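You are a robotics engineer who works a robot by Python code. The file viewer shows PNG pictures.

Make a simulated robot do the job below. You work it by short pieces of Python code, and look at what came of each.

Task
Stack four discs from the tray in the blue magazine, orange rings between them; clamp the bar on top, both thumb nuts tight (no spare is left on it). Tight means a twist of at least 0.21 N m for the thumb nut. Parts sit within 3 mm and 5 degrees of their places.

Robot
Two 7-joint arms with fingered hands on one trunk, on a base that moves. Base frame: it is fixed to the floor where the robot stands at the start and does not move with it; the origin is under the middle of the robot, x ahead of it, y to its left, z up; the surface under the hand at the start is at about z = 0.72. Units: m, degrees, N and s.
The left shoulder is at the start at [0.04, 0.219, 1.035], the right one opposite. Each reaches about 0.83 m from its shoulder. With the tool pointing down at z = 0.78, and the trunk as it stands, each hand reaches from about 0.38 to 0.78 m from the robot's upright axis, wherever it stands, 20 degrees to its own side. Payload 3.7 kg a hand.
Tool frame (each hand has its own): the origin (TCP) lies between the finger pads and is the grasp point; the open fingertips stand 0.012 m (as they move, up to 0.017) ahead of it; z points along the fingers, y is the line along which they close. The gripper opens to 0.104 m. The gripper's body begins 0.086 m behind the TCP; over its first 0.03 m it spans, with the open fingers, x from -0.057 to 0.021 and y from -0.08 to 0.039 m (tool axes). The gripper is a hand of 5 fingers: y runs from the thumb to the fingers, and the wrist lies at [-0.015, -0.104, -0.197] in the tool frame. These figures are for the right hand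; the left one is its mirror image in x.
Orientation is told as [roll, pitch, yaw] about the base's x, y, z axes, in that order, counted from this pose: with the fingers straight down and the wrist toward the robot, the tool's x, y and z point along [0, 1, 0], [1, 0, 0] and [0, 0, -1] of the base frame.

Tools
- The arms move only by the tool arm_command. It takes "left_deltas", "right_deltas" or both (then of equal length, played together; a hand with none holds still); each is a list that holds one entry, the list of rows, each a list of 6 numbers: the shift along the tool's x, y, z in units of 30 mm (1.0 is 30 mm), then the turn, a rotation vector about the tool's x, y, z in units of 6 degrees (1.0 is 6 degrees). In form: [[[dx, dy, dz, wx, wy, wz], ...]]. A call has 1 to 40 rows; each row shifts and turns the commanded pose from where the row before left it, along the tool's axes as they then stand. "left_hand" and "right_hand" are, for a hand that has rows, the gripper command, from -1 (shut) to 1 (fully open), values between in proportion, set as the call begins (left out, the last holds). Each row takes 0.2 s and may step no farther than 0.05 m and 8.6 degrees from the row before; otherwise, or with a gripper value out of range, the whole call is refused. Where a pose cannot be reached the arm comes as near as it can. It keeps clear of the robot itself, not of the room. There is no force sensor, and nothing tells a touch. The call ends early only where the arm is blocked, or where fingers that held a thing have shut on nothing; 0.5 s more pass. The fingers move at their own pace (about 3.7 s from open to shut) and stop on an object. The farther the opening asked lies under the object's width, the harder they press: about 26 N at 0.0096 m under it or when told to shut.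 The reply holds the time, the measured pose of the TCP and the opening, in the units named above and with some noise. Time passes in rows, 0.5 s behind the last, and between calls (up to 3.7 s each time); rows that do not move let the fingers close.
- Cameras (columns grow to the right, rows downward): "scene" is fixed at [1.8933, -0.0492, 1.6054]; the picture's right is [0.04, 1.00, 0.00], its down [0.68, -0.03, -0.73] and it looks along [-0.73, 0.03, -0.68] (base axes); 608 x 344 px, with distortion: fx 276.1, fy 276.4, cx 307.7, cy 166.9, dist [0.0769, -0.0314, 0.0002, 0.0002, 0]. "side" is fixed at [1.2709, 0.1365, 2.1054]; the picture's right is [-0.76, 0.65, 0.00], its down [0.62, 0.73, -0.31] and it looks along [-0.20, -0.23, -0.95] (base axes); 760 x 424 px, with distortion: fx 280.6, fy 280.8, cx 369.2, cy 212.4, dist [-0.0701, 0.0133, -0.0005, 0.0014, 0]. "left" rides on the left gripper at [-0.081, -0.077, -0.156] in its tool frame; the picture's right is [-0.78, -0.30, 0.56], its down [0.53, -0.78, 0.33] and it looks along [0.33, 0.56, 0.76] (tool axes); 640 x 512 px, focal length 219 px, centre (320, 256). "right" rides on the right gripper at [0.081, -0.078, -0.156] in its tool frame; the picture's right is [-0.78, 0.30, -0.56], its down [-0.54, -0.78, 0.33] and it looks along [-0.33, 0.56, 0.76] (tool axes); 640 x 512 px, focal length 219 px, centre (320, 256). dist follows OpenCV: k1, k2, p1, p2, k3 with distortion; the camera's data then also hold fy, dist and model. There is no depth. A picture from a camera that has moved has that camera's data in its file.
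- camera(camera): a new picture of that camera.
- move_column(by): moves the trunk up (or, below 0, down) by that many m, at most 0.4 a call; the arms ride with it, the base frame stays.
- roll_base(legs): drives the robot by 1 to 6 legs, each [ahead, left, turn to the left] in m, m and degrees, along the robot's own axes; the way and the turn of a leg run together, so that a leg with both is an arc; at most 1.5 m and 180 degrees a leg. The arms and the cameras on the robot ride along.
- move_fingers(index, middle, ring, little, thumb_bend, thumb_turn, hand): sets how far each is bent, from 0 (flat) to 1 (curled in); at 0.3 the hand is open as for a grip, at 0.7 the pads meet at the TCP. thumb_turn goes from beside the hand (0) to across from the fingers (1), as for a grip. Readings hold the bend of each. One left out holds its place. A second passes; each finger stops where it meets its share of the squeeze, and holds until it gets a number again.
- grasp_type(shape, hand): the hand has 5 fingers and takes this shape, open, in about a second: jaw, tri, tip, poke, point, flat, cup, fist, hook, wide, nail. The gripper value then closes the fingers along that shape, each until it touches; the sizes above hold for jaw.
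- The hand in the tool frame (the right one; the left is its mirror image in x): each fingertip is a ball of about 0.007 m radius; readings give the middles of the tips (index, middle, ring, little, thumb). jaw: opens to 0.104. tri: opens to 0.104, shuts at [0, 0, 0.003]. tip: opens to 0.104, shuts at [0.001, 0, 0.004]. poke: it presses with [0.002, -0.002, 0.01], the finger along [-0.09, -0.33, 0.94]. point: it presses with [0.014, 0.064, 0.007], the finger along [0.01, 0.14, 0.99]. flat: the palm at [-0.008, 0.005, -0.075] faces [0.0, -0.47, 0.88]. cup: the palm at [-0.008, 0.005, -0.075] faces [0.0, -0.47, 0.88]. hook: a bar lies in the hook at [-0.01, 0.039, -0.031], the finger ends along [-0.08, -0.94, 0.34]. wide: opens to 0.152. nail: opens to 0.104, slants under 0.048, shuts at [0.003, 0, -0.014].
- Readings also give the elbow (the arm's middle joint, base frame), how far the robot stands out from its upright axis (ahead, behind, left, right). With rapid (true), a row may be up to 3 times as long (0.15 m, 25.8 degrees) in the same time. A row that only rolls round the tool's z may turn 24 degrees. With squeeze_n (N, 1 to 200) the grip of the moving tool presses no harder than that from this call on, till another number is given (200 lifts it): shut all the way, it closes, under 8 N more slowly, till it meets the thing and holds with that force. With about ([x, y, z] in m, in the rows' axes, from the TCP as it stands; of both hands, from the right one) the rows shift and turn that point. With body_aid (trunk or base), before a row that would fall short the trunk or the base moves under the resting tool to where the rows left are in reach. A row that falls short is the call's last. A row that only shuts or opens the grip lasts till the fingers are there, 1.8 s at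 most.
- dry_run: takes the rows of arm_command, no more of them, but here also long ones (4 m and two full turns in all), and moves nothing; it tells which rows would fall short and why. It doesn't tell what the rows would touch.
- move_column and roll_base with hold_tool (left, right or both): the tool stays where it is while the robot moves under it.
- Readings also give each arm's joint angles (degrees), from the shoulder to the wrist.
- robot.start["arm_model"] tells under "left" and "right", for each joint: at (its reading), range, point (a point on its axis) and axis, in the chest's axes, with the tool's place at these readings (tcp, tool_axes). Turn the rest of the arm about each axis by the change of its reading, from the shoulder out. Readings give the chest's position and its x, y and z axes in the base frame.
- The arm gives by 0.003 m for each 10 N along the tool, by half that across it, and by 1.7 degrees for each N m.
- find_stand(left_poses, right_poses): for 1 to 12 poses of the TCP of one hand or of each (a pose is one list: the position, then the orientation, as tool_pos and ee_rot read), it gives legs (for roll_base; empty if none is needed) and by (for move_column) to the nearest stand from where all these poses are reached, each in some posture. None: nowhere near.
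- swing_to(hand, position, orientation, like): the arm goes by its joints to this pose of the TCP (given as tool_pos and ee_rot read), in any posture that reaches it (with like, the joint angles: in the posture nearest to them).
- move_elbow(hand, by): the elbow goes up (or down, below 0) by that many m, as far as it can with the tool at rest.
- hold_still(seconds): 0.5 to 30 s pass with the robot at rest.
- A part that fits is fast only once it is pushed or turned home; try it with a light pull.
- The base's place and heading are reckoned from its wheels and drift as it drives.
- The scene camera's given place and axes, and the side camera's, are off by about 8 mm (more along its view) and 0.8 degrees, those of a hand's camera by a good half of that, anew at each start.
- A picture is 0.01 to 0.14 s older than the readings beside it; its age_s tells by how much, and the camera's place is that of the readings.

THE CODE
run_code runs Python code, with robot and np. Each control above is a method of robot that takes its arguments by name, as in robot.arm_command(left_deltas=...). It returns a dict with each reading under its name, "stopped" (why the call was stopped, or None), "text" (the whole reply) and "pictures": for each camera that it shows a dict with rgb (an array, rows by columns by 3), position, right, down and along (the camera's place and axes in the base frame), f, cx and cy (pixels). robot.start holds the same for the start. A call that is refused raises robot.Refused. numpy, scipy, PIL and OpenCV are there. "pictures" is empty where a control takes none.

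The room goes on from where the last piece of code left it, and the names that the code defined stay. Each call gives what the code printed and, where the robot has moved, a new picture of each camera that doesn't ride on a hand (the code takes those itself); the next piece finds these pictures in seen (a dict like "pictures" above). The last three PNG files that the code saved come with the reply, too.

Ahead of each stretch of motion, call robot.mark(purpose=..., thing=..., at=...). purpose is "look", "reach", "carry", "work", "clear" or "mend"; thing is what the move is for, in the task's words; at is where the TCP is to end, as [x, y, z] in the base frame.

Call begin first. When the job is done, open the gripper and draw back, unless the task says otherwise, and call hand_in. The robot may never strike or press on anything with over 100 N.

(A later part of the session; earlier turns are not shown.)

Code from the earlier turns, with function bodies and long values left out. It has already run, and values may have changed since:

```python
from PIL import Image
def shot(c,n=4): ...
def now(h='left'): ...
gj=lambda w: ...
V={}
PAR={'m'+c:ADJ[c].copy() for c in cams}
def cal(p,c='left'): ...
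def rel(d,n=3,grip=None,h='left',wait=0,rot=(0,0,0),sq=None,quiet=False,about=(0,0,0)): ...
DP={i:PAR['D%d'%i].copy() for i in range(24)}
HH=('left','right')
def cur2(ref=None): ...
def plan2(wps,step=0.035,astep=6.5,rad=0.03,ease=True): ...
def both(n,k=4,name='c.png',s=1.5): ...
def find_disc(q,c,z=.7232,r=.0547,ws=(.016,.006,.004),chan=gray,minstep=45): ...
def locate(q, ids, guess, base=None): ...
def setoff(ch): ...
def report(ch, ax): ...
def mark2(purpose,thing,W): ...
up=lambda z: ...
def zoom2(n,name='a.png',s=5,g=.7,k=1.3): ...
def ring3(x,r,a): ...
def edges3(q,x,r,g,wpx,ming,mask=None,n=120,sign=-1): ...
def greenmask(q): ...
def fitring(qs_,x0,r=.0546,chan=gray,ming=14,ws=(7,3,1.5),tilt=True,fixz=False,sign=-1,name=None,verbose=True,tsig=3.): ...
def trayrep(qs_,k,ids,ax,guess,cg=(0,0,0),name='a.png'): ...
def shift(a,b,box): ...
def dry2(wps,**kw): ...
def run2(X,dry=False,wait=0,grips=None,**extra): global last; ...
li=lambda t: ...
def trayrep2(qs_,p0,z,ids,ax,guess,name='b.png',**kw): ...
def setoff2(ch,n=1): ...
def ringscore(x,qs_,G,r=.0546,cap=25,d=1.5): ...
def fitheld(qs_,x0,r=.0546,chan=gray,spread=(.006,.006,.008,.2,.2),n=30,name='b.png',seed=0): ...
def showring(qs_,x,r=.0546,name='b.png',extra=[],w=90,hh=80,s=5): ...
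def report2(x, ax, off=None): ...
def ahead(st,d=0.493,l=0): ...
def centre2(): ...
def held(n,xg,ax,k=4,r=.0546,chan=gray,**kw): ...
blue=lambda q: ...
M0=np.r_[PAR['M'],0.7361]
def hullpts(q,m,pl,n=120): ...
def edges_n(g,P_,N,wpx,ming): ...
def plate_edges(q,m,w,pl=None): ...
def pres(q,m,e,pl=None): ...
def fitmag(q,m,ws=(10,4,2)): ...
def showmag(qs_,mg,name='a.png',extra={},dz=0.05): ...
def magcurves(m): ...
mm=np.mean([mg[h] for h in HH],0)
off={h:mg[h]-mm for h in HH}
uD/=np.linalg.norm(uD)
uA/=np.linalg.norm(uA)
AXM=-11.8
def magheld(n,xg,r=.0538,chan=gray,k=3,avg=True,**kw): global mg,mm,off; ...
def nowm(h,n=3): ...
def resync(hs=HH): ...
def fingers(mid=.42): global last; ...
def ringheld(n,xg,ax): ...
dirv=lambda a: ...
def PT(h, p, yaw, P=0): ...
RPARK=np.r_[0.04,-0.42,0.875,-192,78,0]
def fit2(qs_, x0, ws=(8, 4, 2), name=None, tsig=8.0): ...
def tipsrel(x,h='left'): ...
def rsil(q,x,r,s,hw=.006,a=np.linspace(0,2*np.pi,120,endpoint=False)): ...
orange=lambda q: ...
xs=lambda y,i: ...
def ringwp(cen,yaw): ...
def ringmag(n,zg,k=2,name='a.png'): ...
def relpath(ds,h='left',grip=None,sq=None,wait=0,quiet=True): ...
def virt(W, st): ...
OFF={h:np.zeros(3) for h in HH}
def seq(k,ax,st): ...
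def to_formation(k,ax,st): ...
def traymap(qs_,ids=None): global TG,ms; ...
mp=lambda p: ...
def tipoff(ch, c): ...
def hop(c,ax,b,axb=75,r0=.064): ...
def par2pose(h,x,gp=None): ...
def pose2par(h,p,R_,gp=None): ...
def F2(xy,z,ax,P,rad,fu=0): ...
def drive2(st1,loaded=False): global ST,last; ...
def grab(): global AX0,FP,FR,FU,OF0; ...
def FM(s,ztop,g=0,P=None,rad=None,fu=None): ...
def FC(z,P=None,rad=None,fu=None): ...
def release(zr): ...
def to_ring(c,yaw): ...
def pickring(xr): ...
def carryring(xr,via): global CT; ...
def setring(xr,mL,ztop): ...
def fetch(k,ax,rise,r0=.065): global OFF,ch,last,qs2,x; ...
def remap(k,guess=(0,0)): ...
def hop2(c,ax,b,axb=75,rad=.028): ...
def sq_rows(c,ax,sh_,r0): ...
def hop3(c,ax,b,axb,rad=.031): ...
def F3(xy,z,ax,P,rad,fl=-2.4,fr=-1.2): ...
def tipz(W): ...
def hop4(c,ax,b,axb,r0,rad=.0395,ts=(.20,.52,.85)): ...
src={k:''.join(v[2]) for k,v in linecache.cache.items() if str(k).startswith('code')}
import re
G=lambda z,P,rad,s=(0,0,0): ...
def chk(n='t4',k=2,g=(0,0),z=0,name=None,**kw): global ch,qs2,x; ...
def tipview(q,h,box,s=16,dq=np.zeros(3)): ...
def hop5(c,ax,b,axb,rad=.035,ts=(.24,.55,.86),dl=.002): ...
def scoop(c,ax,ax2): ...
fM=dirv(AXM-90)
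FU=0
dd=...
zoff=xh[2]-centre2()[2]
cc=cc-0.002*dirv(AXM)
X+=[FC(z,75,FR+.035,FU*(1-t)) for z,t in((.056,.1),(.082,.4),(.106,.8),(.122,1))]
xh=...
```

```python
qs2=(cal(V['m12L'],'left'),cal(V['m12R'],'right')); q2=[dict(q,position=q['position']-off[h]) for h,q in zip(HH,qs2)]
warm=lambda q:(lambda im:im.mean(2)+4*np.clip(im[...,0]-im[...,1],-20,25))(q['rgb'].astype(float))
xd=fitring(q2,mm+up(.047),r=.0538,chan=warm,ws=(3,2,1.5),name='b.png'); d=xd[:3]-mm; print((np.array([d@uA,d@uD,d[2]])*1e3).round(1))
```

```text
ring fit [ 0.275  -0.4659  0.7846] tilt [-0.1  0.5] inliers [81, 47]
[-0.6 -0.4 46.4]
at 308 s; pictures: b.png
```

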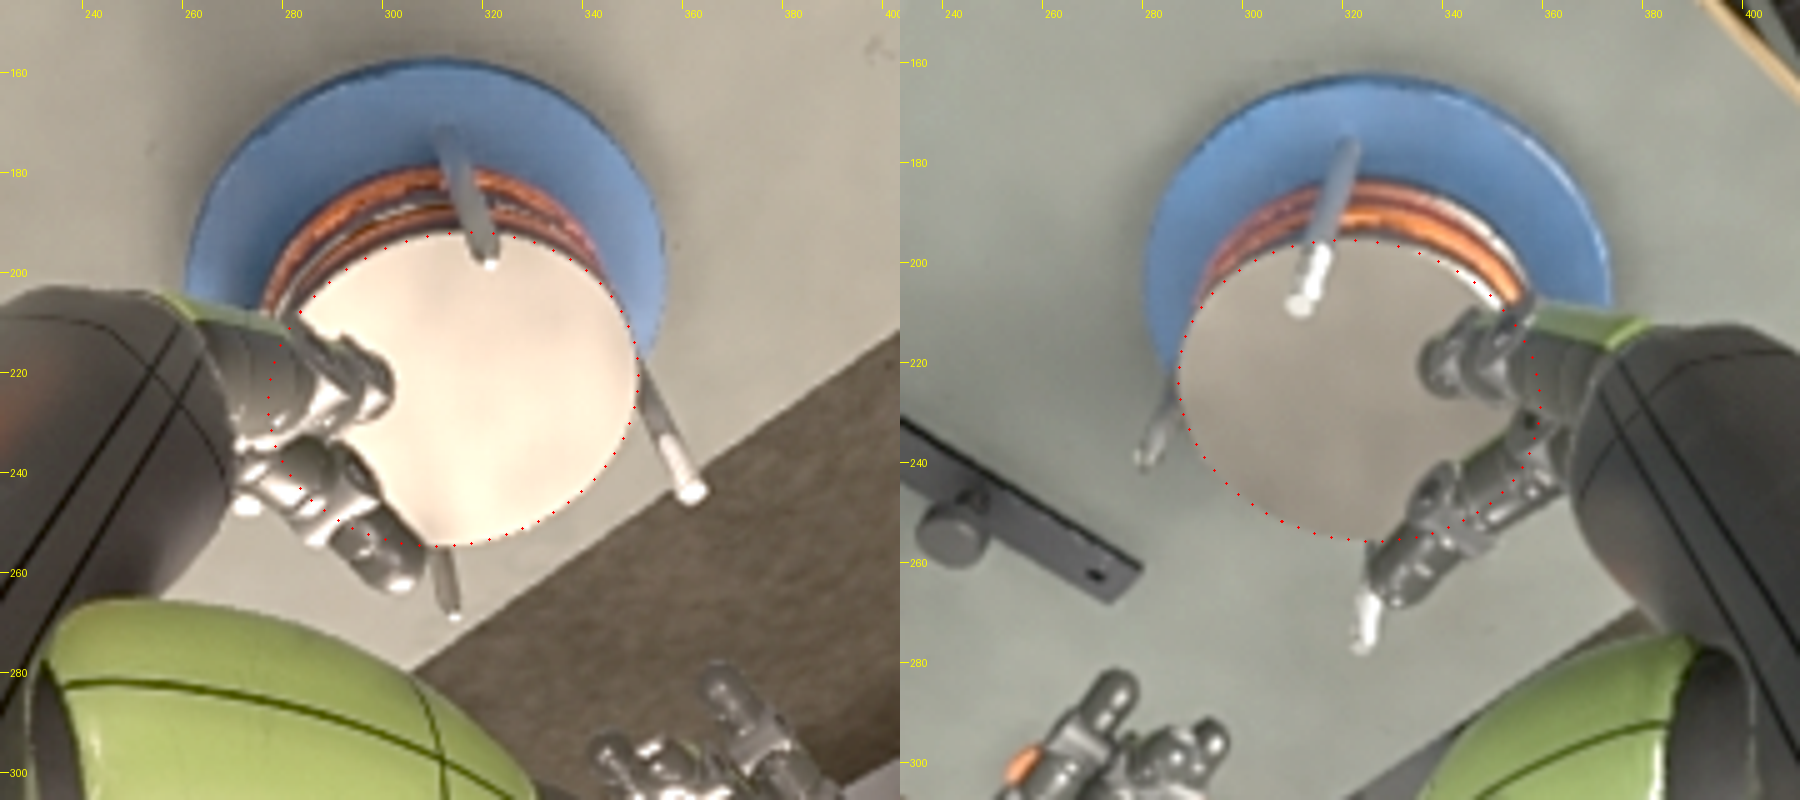

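```python
mm[2]=0.7362; sh=mm-M0; RP={k:np.r_[PAR['R%d'%k],.729]+sh+[0.001,0.001,0] for k in range(3)}
yaw=-85; c=RP[1]; X=to_ring(c,yaw); print(c)
if run2(X,dry=True):
    mark2('reach','orange ring',X[-1]); last=robot.grasp_type(shape='nail',hand='left')
    run2(X,grips={'left':gj(0.028)}); print(last['left_fingertips'],last['left_gripper_width'])
    q=cal(shot('left',3)); V['n1']=q; xr=fit2([q],c,name='a.png'); tipsrel(xr); Image.fromarray(q['rgb']).resize((1280,1024)).save('b.png')
```

```text
[ 0.6191 -0.4565  0.7291]
15 max step 41.6 7.7 every row is in reach
t 312.4 rows 15 stop None {}
  left err mm [-2.1 -0.7  1.7] deg [-0.29 -0.25 -0.36] mid [ 0.6316 -0.4985  0.7856] ring [ 0.6479 -0.4932  0.7938] q [68, 69, -98, 107, -148, 50, -100] el z 1.0668
  right err mm [-0.7 -2.3 -0.8] deg [ 0.24 -0.35  0.3 ] mid [ 0.0657 -0.4319  0.9093] ring [ 0.0463 -0.4033  0.8757] q [62, 56, -52, 87, -70, 83, -61] el z 1.038
[[-0.002, 0.0207, -0.0139], [0.0087, -0.0031, -0.0468], [0.0254, -0.0068, -0.0551], [0.0363, -0.0082, -0.0603], [-0.002, -0.0217, -0.0154]] 0.0277
   ring [ 0.6194 -0.4484  0.728 ] tilt [-0.1  0.1] n 186 med 0.17
   index r,z 75.1 24.8 thumb r,z 32.8 26.1 centre in tool [  1.5 -54.4  10.6] normal in tool [-0.1  0.2]
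at 312 s; pictures: scene, side, a.png, b.png
```

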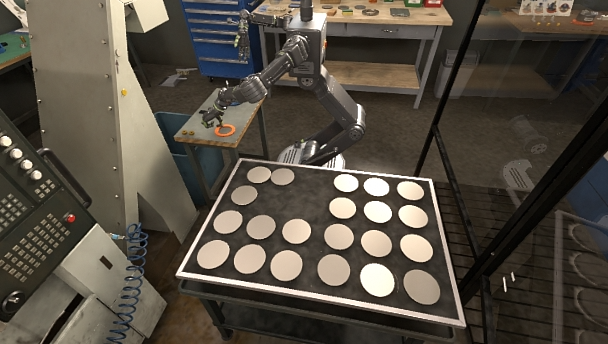

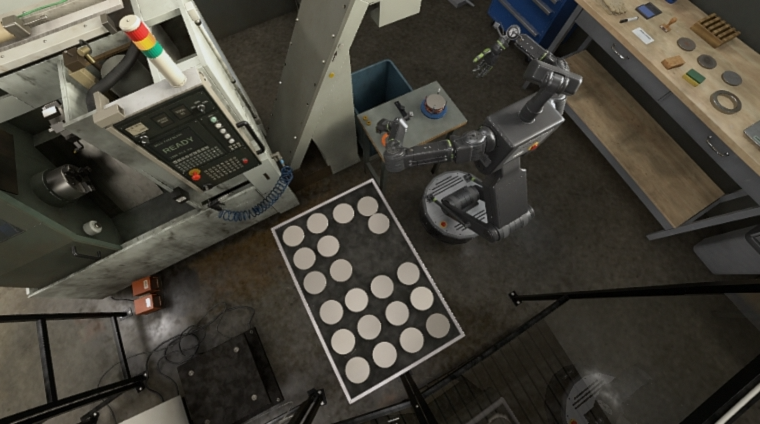

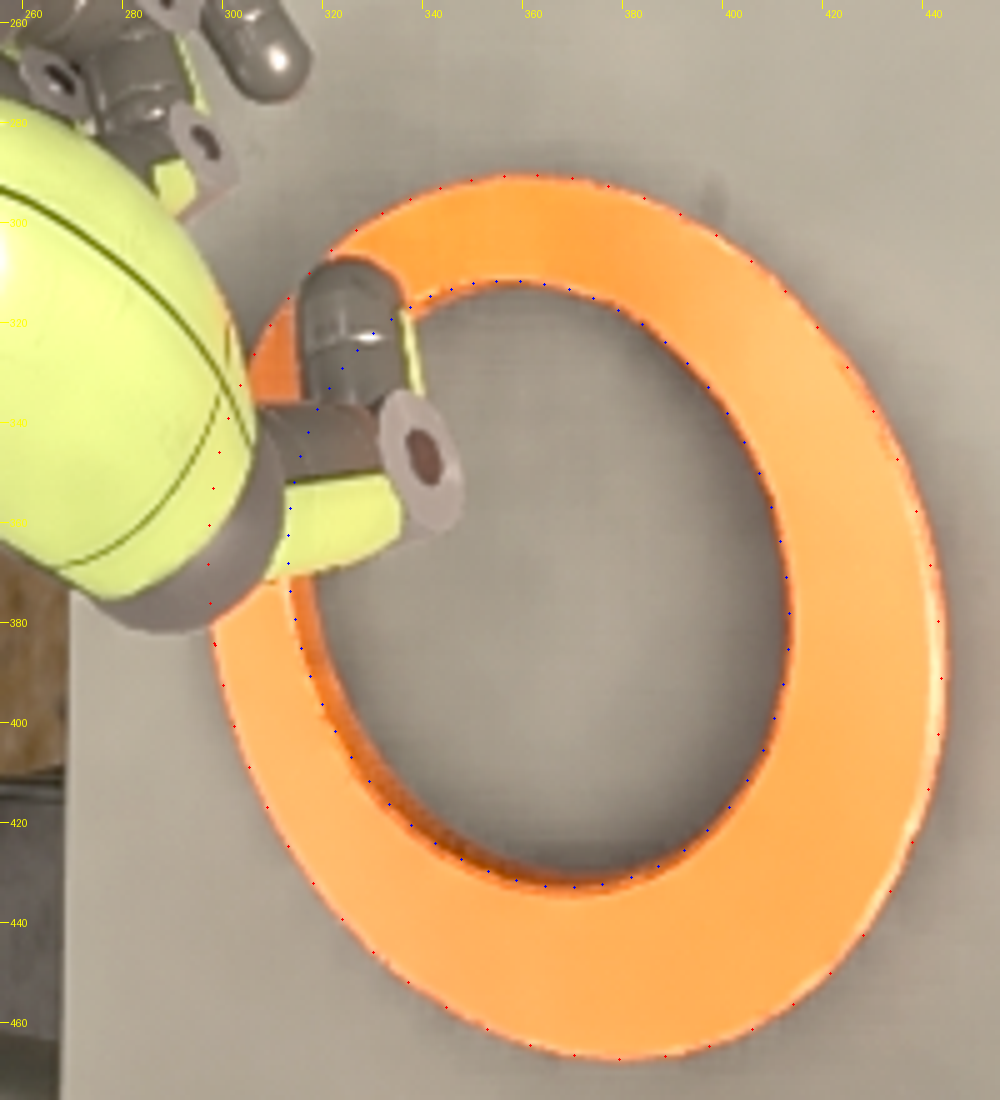

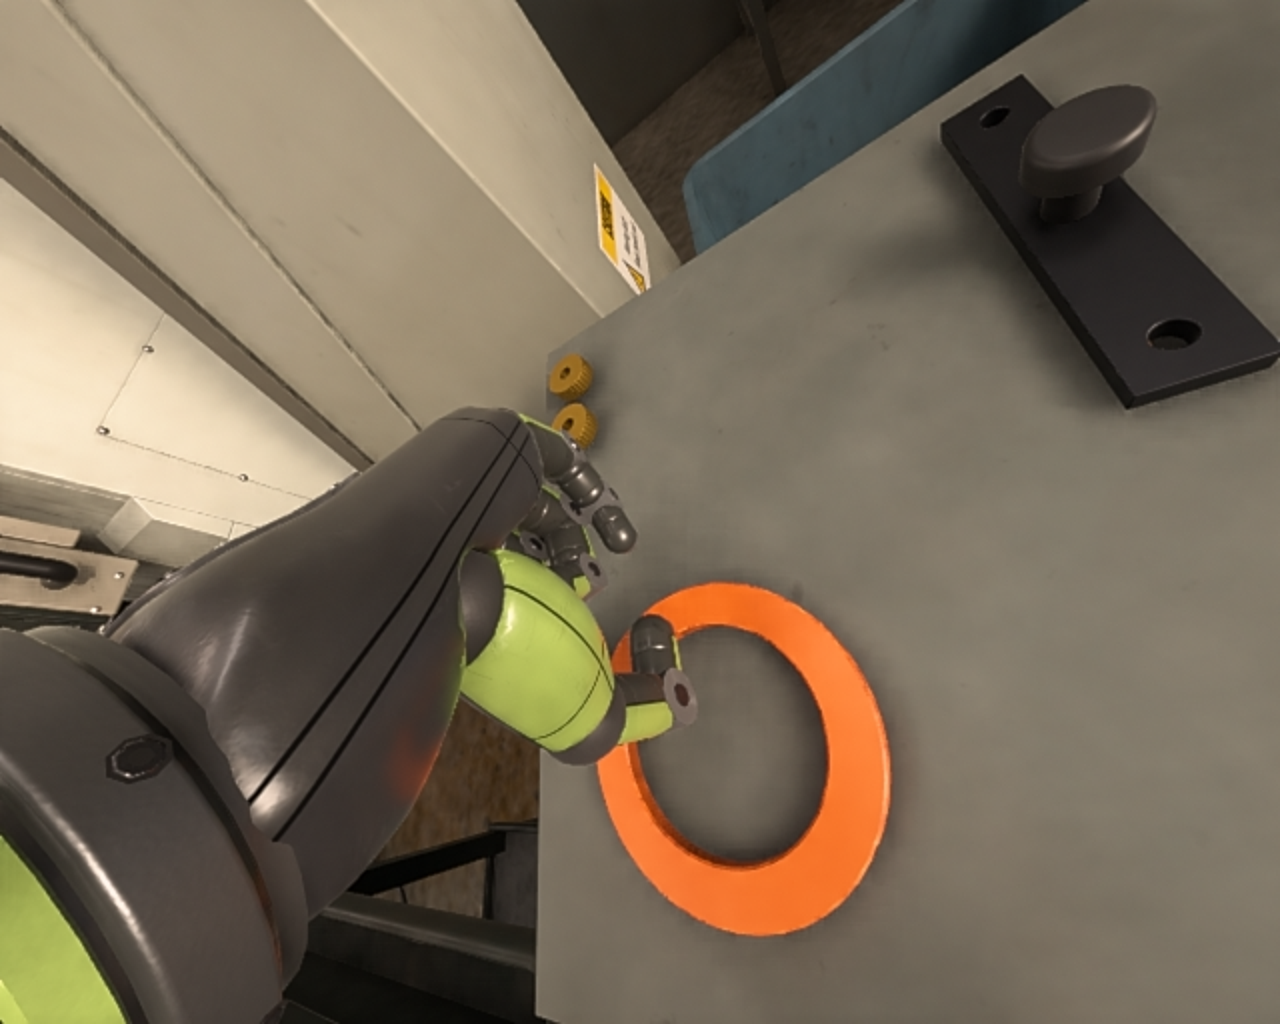

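```python
xr=pickring(xr-np.r_[0,0,.0015,0,0][:len(xr)])
p,R_=now('left'); dz=(R_.T@(xr[:3]-p))[2]; print(dz)
rel([0,0,-max(0,min(.003,dz+.017))],n=1,grip=-1,sq=8,wait=2,quiet=True); print(last['time'],last['left_fingertips'],last['left_gripper_width'])
if last['left_gripper_width']>0.0125: rel([0,0,0],n=1,grip=-1,quiet=True); print(last['time'],last['left_gripper_width'])
if .007<last['left_gripper_width']<.014:
    robot.mark(purpose='carry',thing='orange ring',at=[0.255,-0.507,0.775])
    rel([0,0,0.024],n=3,quiet=True)
    q=cal(shot('left',1)); V['n2']=q; xr=fit2([q],xr[:3]+up(.022),name='a.png',ws=(14,7,3,2)); tipsrel(xr)
```

```text
!! left joints allow a turn about the tool's z of [30.0, -320.0]
  rows 3 err mm [-1.2 -0.3  3.4] deg(tool) [-0.5  -0.32 -0.61] w 0.0285
  tips gave [[ 0.   0.   0. ]
 [-0.1 -0.4 -0.1]]
   ring [ 0.6188 -0.449   0.7269] tilt [0.1 0.2] n 182 med 0.14
   index r,z 67.2 -2.1 thumb r,z 24.4 -1.0 centre in tool [ -4.7 -46.4 -16.7] normal in tool [-0.1  0.6]
-0.016745817757980633
  !! left joints allow a turn about the tool's z of [30.0, -320.0]
  rows 3 err mm [-1.6 -1.8  4.8] deg(tool) [-0.7  -0.37 -0.45] w 0.0137
315.4 [[-0.004, 0.0122, -0.0144], [0.0088, -0.0022, -0.0564], [0.0252, -0.0073, -0.0625], [0.0362, -0.0068, -0.0677], [-0.003, -0.0134, -0.0164]] 0.0137
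  !! left joints allow a turn about the tool's z of [30.0, -320.0]
  rows 1 err mm [-1.6 -1.8  4.8] deg(tool) [-0.7  -0.37 -0.45] w 0.0137
315.7 0.0137
  !! left joints allow a turn about the tool's z of [30.0, -320.0]
  rows 3 err mm [-3.7  2.1 -2.3] deg(tool) [-0.33 -0.27 -0.47] w 0.0122
   ring [ 0.6162 -0.4465  0.7449] tilt [ 0.1 -0.7] n 182 med 0.16
   index r,z 59.0 -2.7 thumb r,z 33.2 0.1 centre in tool [ -4.8 -46.6 -16.4] normal in tool [-1.   0.4]
at 317 s; pictures: scene, side, a.png
```

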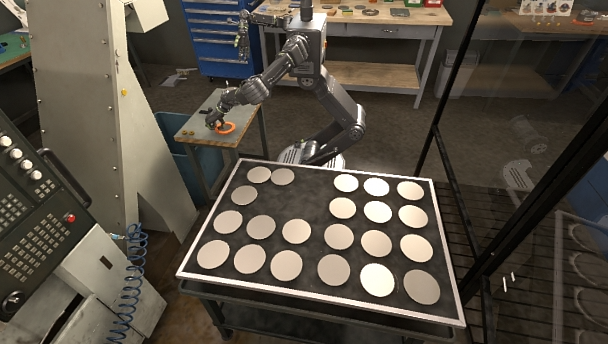

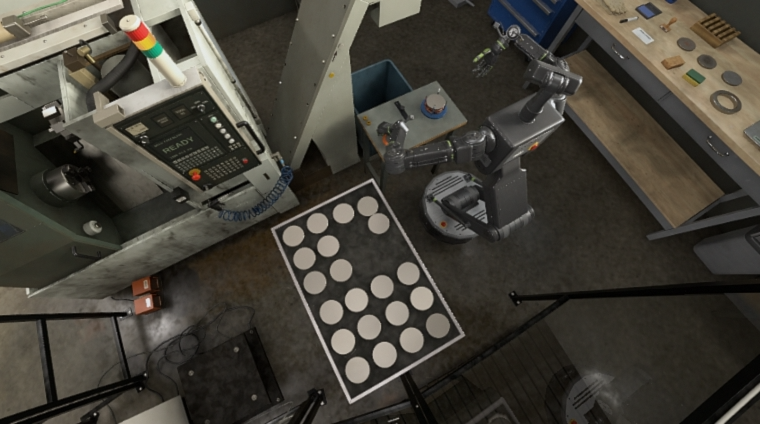

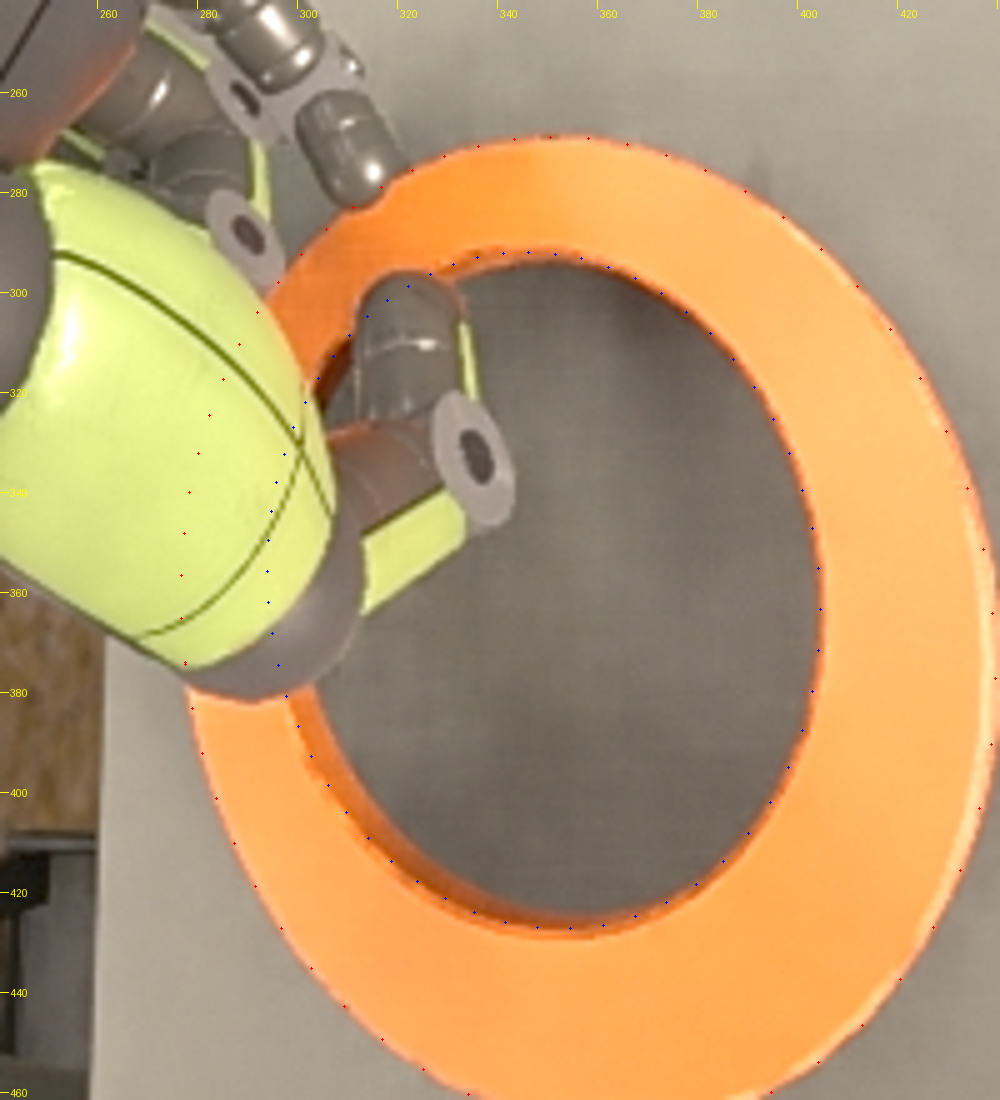

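```python
xr,mL=carryring(xr,[.50,-.48,.868])
```

```text
!! left joints allow a turn about the tool's z of [30.0, -120.0]
  rows 13 err mm [ 0.  -1.   0.1] deg(tool) [-0.65  0.05 -0.58] w 0.0102
   mag [ 0.277  -0.4637  0.7356] 60 0.12
   mag [ 0.2733 -0.4654  0.7371] 81 0.1
   ring [ 0.2779 -0.4674  0.8426] tilt [-0.2 -2.1] n 161 med 0.17
   index r,z 58.2 -0.3 thumb r,z 33.7 -0.1 centre in tool [ -4.4 -47.1 -16.3] normal in tool [-1.9  1.4]
   ring [ 0.2778 -0.4673  0.8429] tilt [-0.2 -1.9] n 339 med 0.27
  ring - mag (A,D,z): left cam [ -1.3   3.5 107. ] both [ -1.3   3.5 107.3]
  !! left joints allow a turn about the tool's z of [30.0, -110.0]
  rows 5 err mm [-2.5 -2.9  0.6] deg(tool) [-0.57 -0.07 -0.42] w 0.0102
   mag [ 0.2758 -0.4648  0.7367] 60 0.11
   mag [ 0.2728 -0.4654  0.7378] 82 0.1
   ring [ 0.2748 -0.4661  0.8236] tilt [-0.2 -2.2] n 156 med 0.18
   index r,z 58.2 -0.1 thumb r,z 33.8 0.1 centre in tool [ -4.4 -47.1 -16. ] normal in tool [-2.1  1.4]
   ring [ 0.2748 -0.4661  0.8238] tilt [-0.1 -2. ] n 330 med 0.23
  ring - mag (A,D,z): left cam [-1.5  0.5 87. ] both [-1.6  0.5 87.1]
at 322 s; pictures: scene, side, a.png, c.png
```

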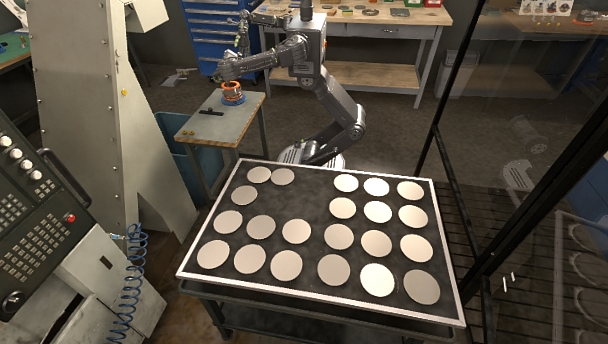

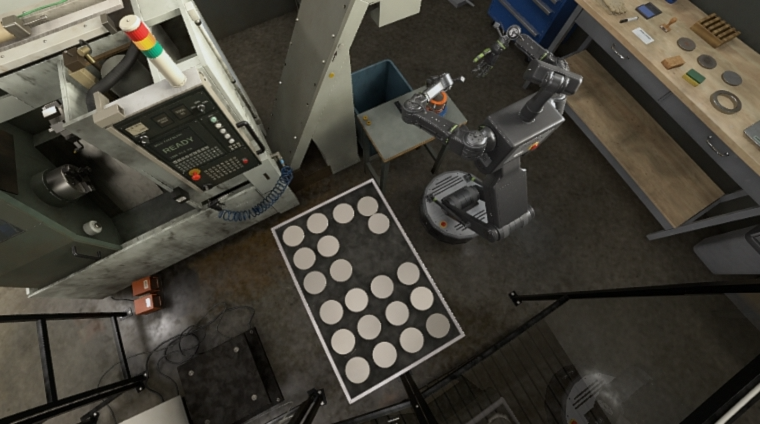

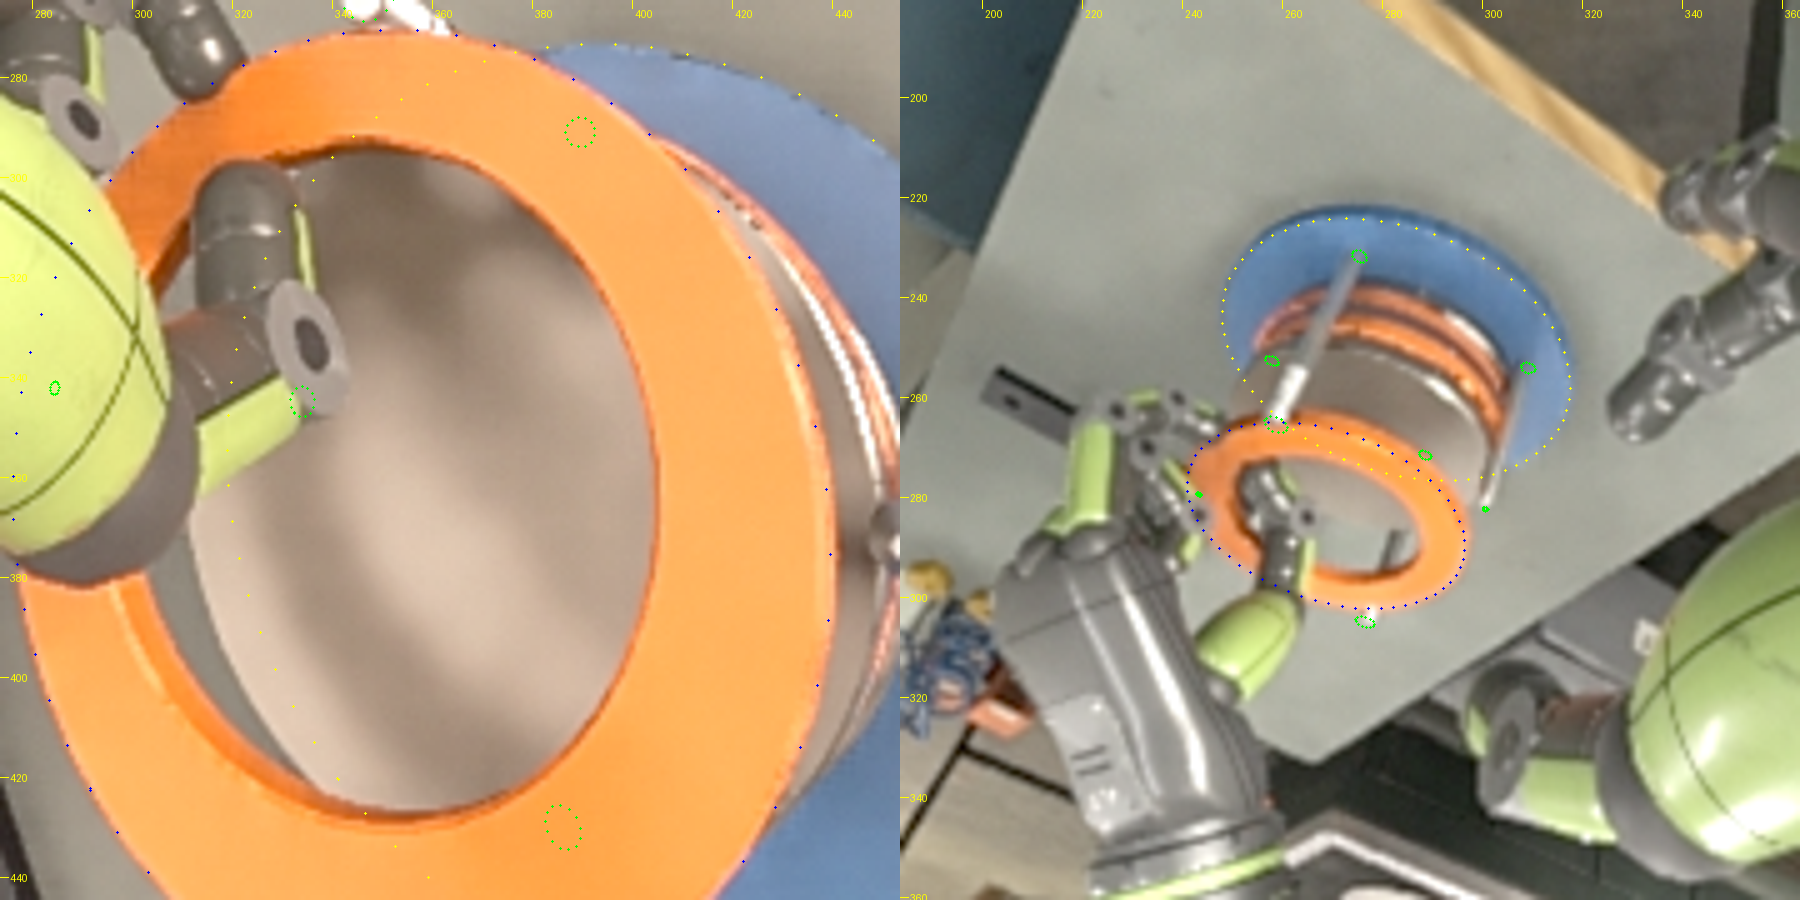

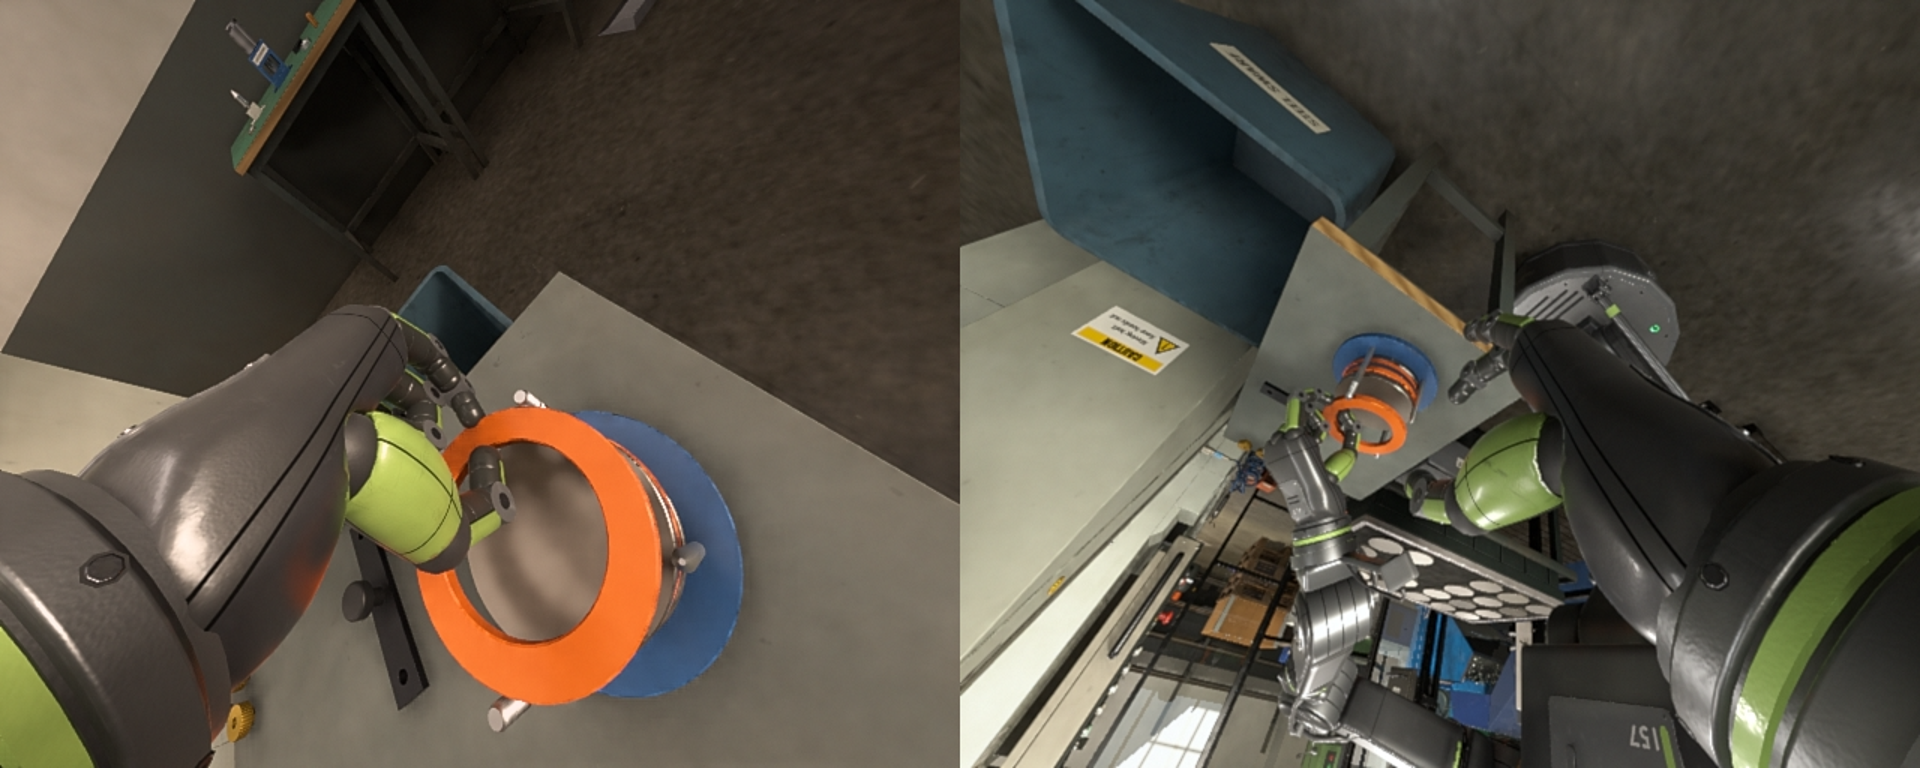

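```python
xr,mL=setring(xr,mL,.0555)
```

```text
!! left joints allow a turn about the tool's z of [30.0, -110.0]
  rows 4 err mm [-1.5 -1.3 -0.3] deg(tool) [-0.65 -0.08 -0.48] w 0.0101
   mag [ 0.2761 -0.4648  0.7351] 63 0.09
   mag [ 0.2735 -0.4651  0.7367] 80 0.11
   ring [ 0.2762 -0.4637  0.7916] tilt [-0.1 -2.3] n 137 med 0.19
   index r,z 58.2 0.0 thumb r,z 33.7 0.2 centre in tool [ -4.5 -47.  -16.1] normal in tool [-2.2  1.5]
   ring [ 0.2762 -0.4637  0.7919] tilt [-0.1 -2. ] n 279 med 0.3
  ring - mag (A,D,z): left cam [ 0.7 -0.9 56.5] both [ 0.7 -0.9 56.8]
  !! left joints allow a turn about the tool's z of [30.0, -110.0]
  rows 1 err mm [-1.5 -1.5  0.2] deg(tool) [-0.66 -0.05 -0.49] w 0.0283
   mag [ 0.2762 -0.4649  0.7351] 64 0.1
   mag [ 0.2737 -0.4651  0.7366] 81 0.09
   ring [ 0.2768 -0.4642  0.7897] tilt [-0.1 -0.5] n 164 med 0.17
   index r,z 68.3 1.8 thumb r,z 25.4 1.3 centre in tool [ -3.9 -47.1 -13.7] normal in tool [-0.6  0.8]
   ring [ 0.2767 -0.4642  0.79  ] tilt [ 0.  -0.3] n 301 med 0.31
  ring - mag (A,D,z): left cam [ 0.9 -0.3 54.5] both [ 0.9 -0.3 54.8]
at 325 s; pictures: scene, side, a.png, c.png
```

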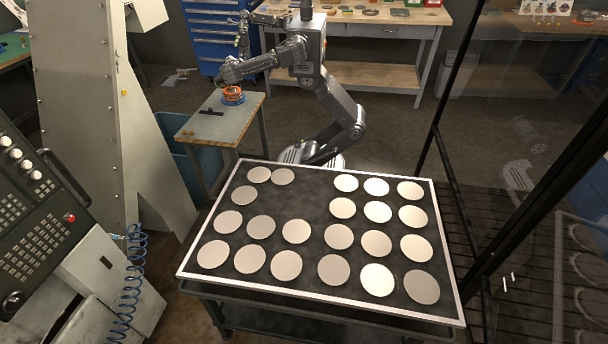

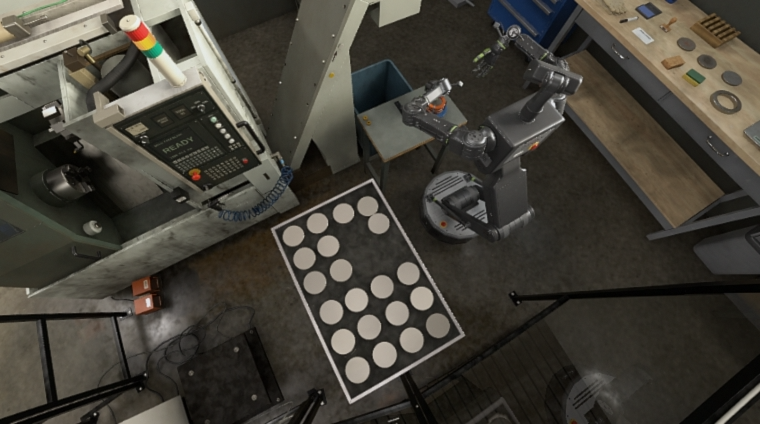

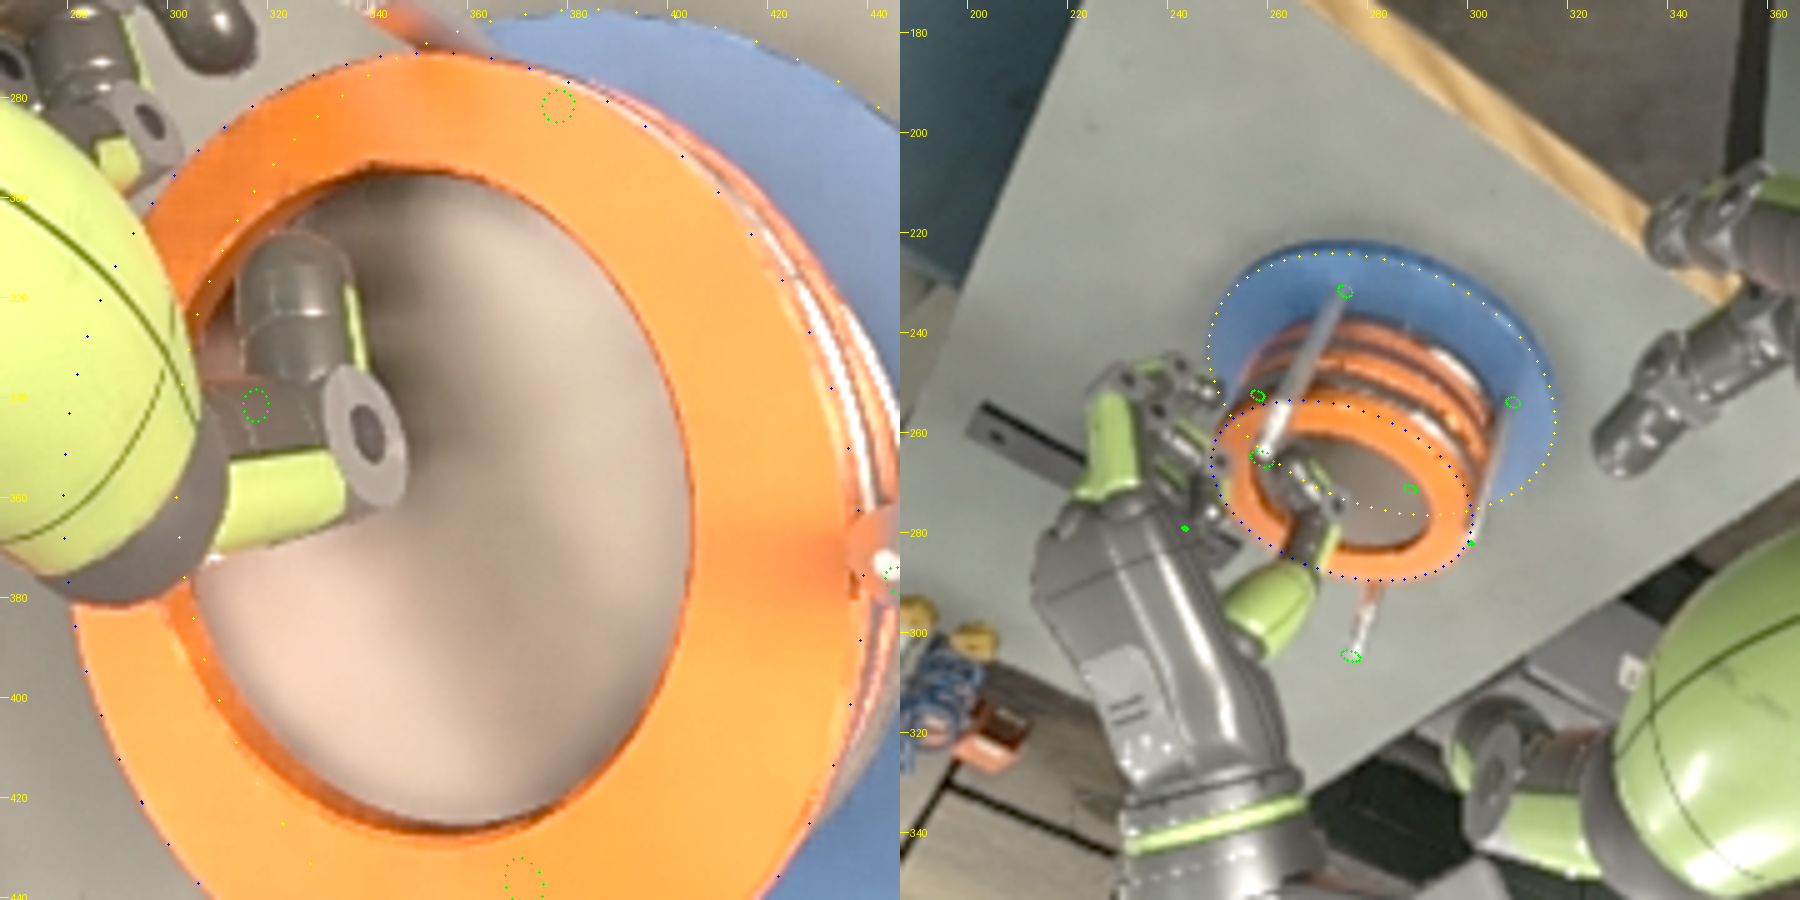

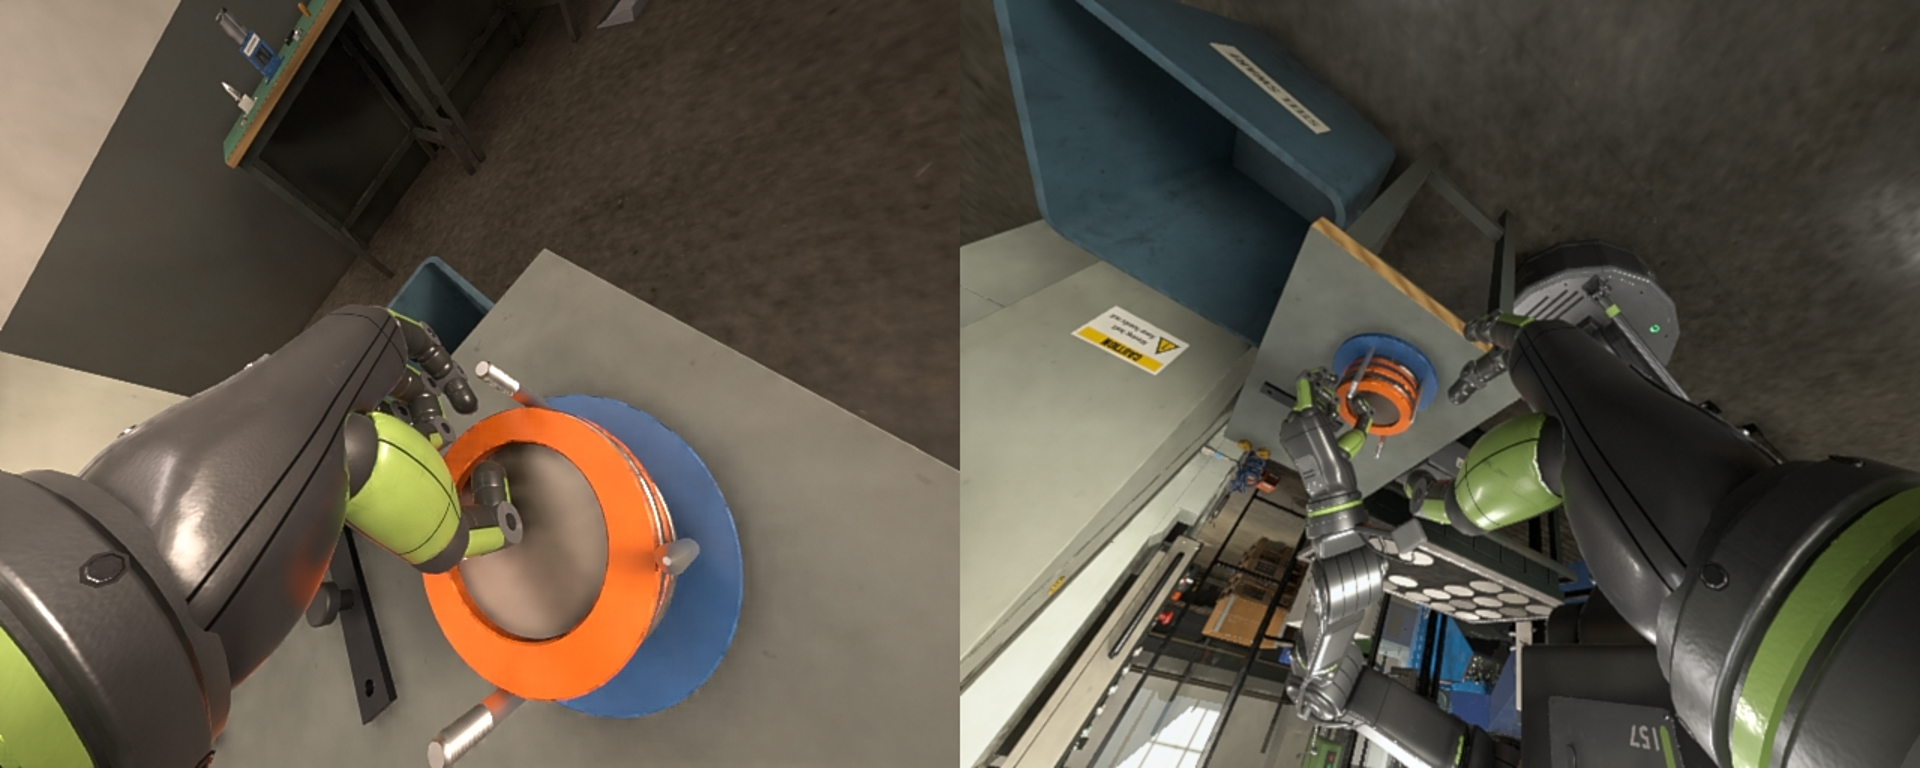

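```python
ST3=(0.60,0.06,-50.); OFF={h:np.zeros(3) for h in HH}; BD3=(DP[21]+DP[22])/2; d_=DP[22]-DP[21]; AXB=np.degrees(np.arctan2(d_[1],d_[0]))+90; print(BD3,np.linalg.norm(d_),AXB)
cu=cur2(np.r_[0,0,0,-117,0,0,RPARK]); w1=cu+np.r_[0,0,.09,np.zeros(9)]; W=virt(F2(DP[23],.865,29,62,.068),ST3); print(W.round(3),mm)
X=plan2([w1,w1+(W-w1)*np.r_[[.5]*6,[.35]*6],W],astep=7.8,step=.038,rad=.015)
run2(X,dry=True)
T=[F2(DP[23],.722,29,60,.036),F2(DP[23],.742,29,100,.035),F2(BD3,.765,AXB,115,.035),F2(BD3,.72,AXB,69,.05),F2(BD3,.76,AXB,100,.039),F2(ahead(ST3),.858,ST3[2]+87.2,100,.039)]
run2([w1,w1+(W-w1)*np.r_[[.5]*6,[.35]*6],W]+[virt(t,ST3) for t in T],dry=True)
for x_ in X[::2]: print(par2pose('left',x_[:6])[0].round(3),x_[:3].round(3),x_[6:9].round(3))
```

```text
[ 1.0316 -0.2066] 0.19014185890244123 33.691645562919476
[   0.422   -0.465    0.865  -20.7     62.       0.       0.295   -0.417    0.865 -200.7     62.       0.   ] [ 0.2758 -0.4659  0.7362]
18 max step 37.5 7.7 every row is in reach
9 max step 187.2 56.8 every row is in reach
[ 0.261 -0.507  0.795] [ 0.231 -0.587  0.809] [ 0.04  -0.42   0.875]
[ 0.262 -0.502  0.866] [ 0.236 -0.584  0.877] [ 0.045 -0.42   0.875]
[ 0.269 -0.481  0.879] [ 0.262 -0.568  0.877] [ 0.069 -0.42   0.874]
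[ 0.275 -0.466  0.889] [ 0.288 -0.551  0.875] [ 0.093 -0.419  0.873]
[ 0.283 -0.458  0.9  ] [ 0.313 -0.535  0.873] [ 0.117 -0.419  0.872]
[ 0.294 -0.454  0.909] [ 0.339 -0.518  0.871] [ 0.15  -0.419  0.871]
[ 0.311 -0.454  0.918] [ 0.365 -0.502  0.869] [ 0.195 -0.418  0.869]
[ 0.333 -0.456  0.926] [ 0.39  -0.486  0.867] [ 0.239 -0.418  0.867]
[ 0.362 -0.457  0.933] [ 0.416 -0.469  0.865] [ 0.284 -0.417  0.865]
at 325 s; pictures: scene, side
```

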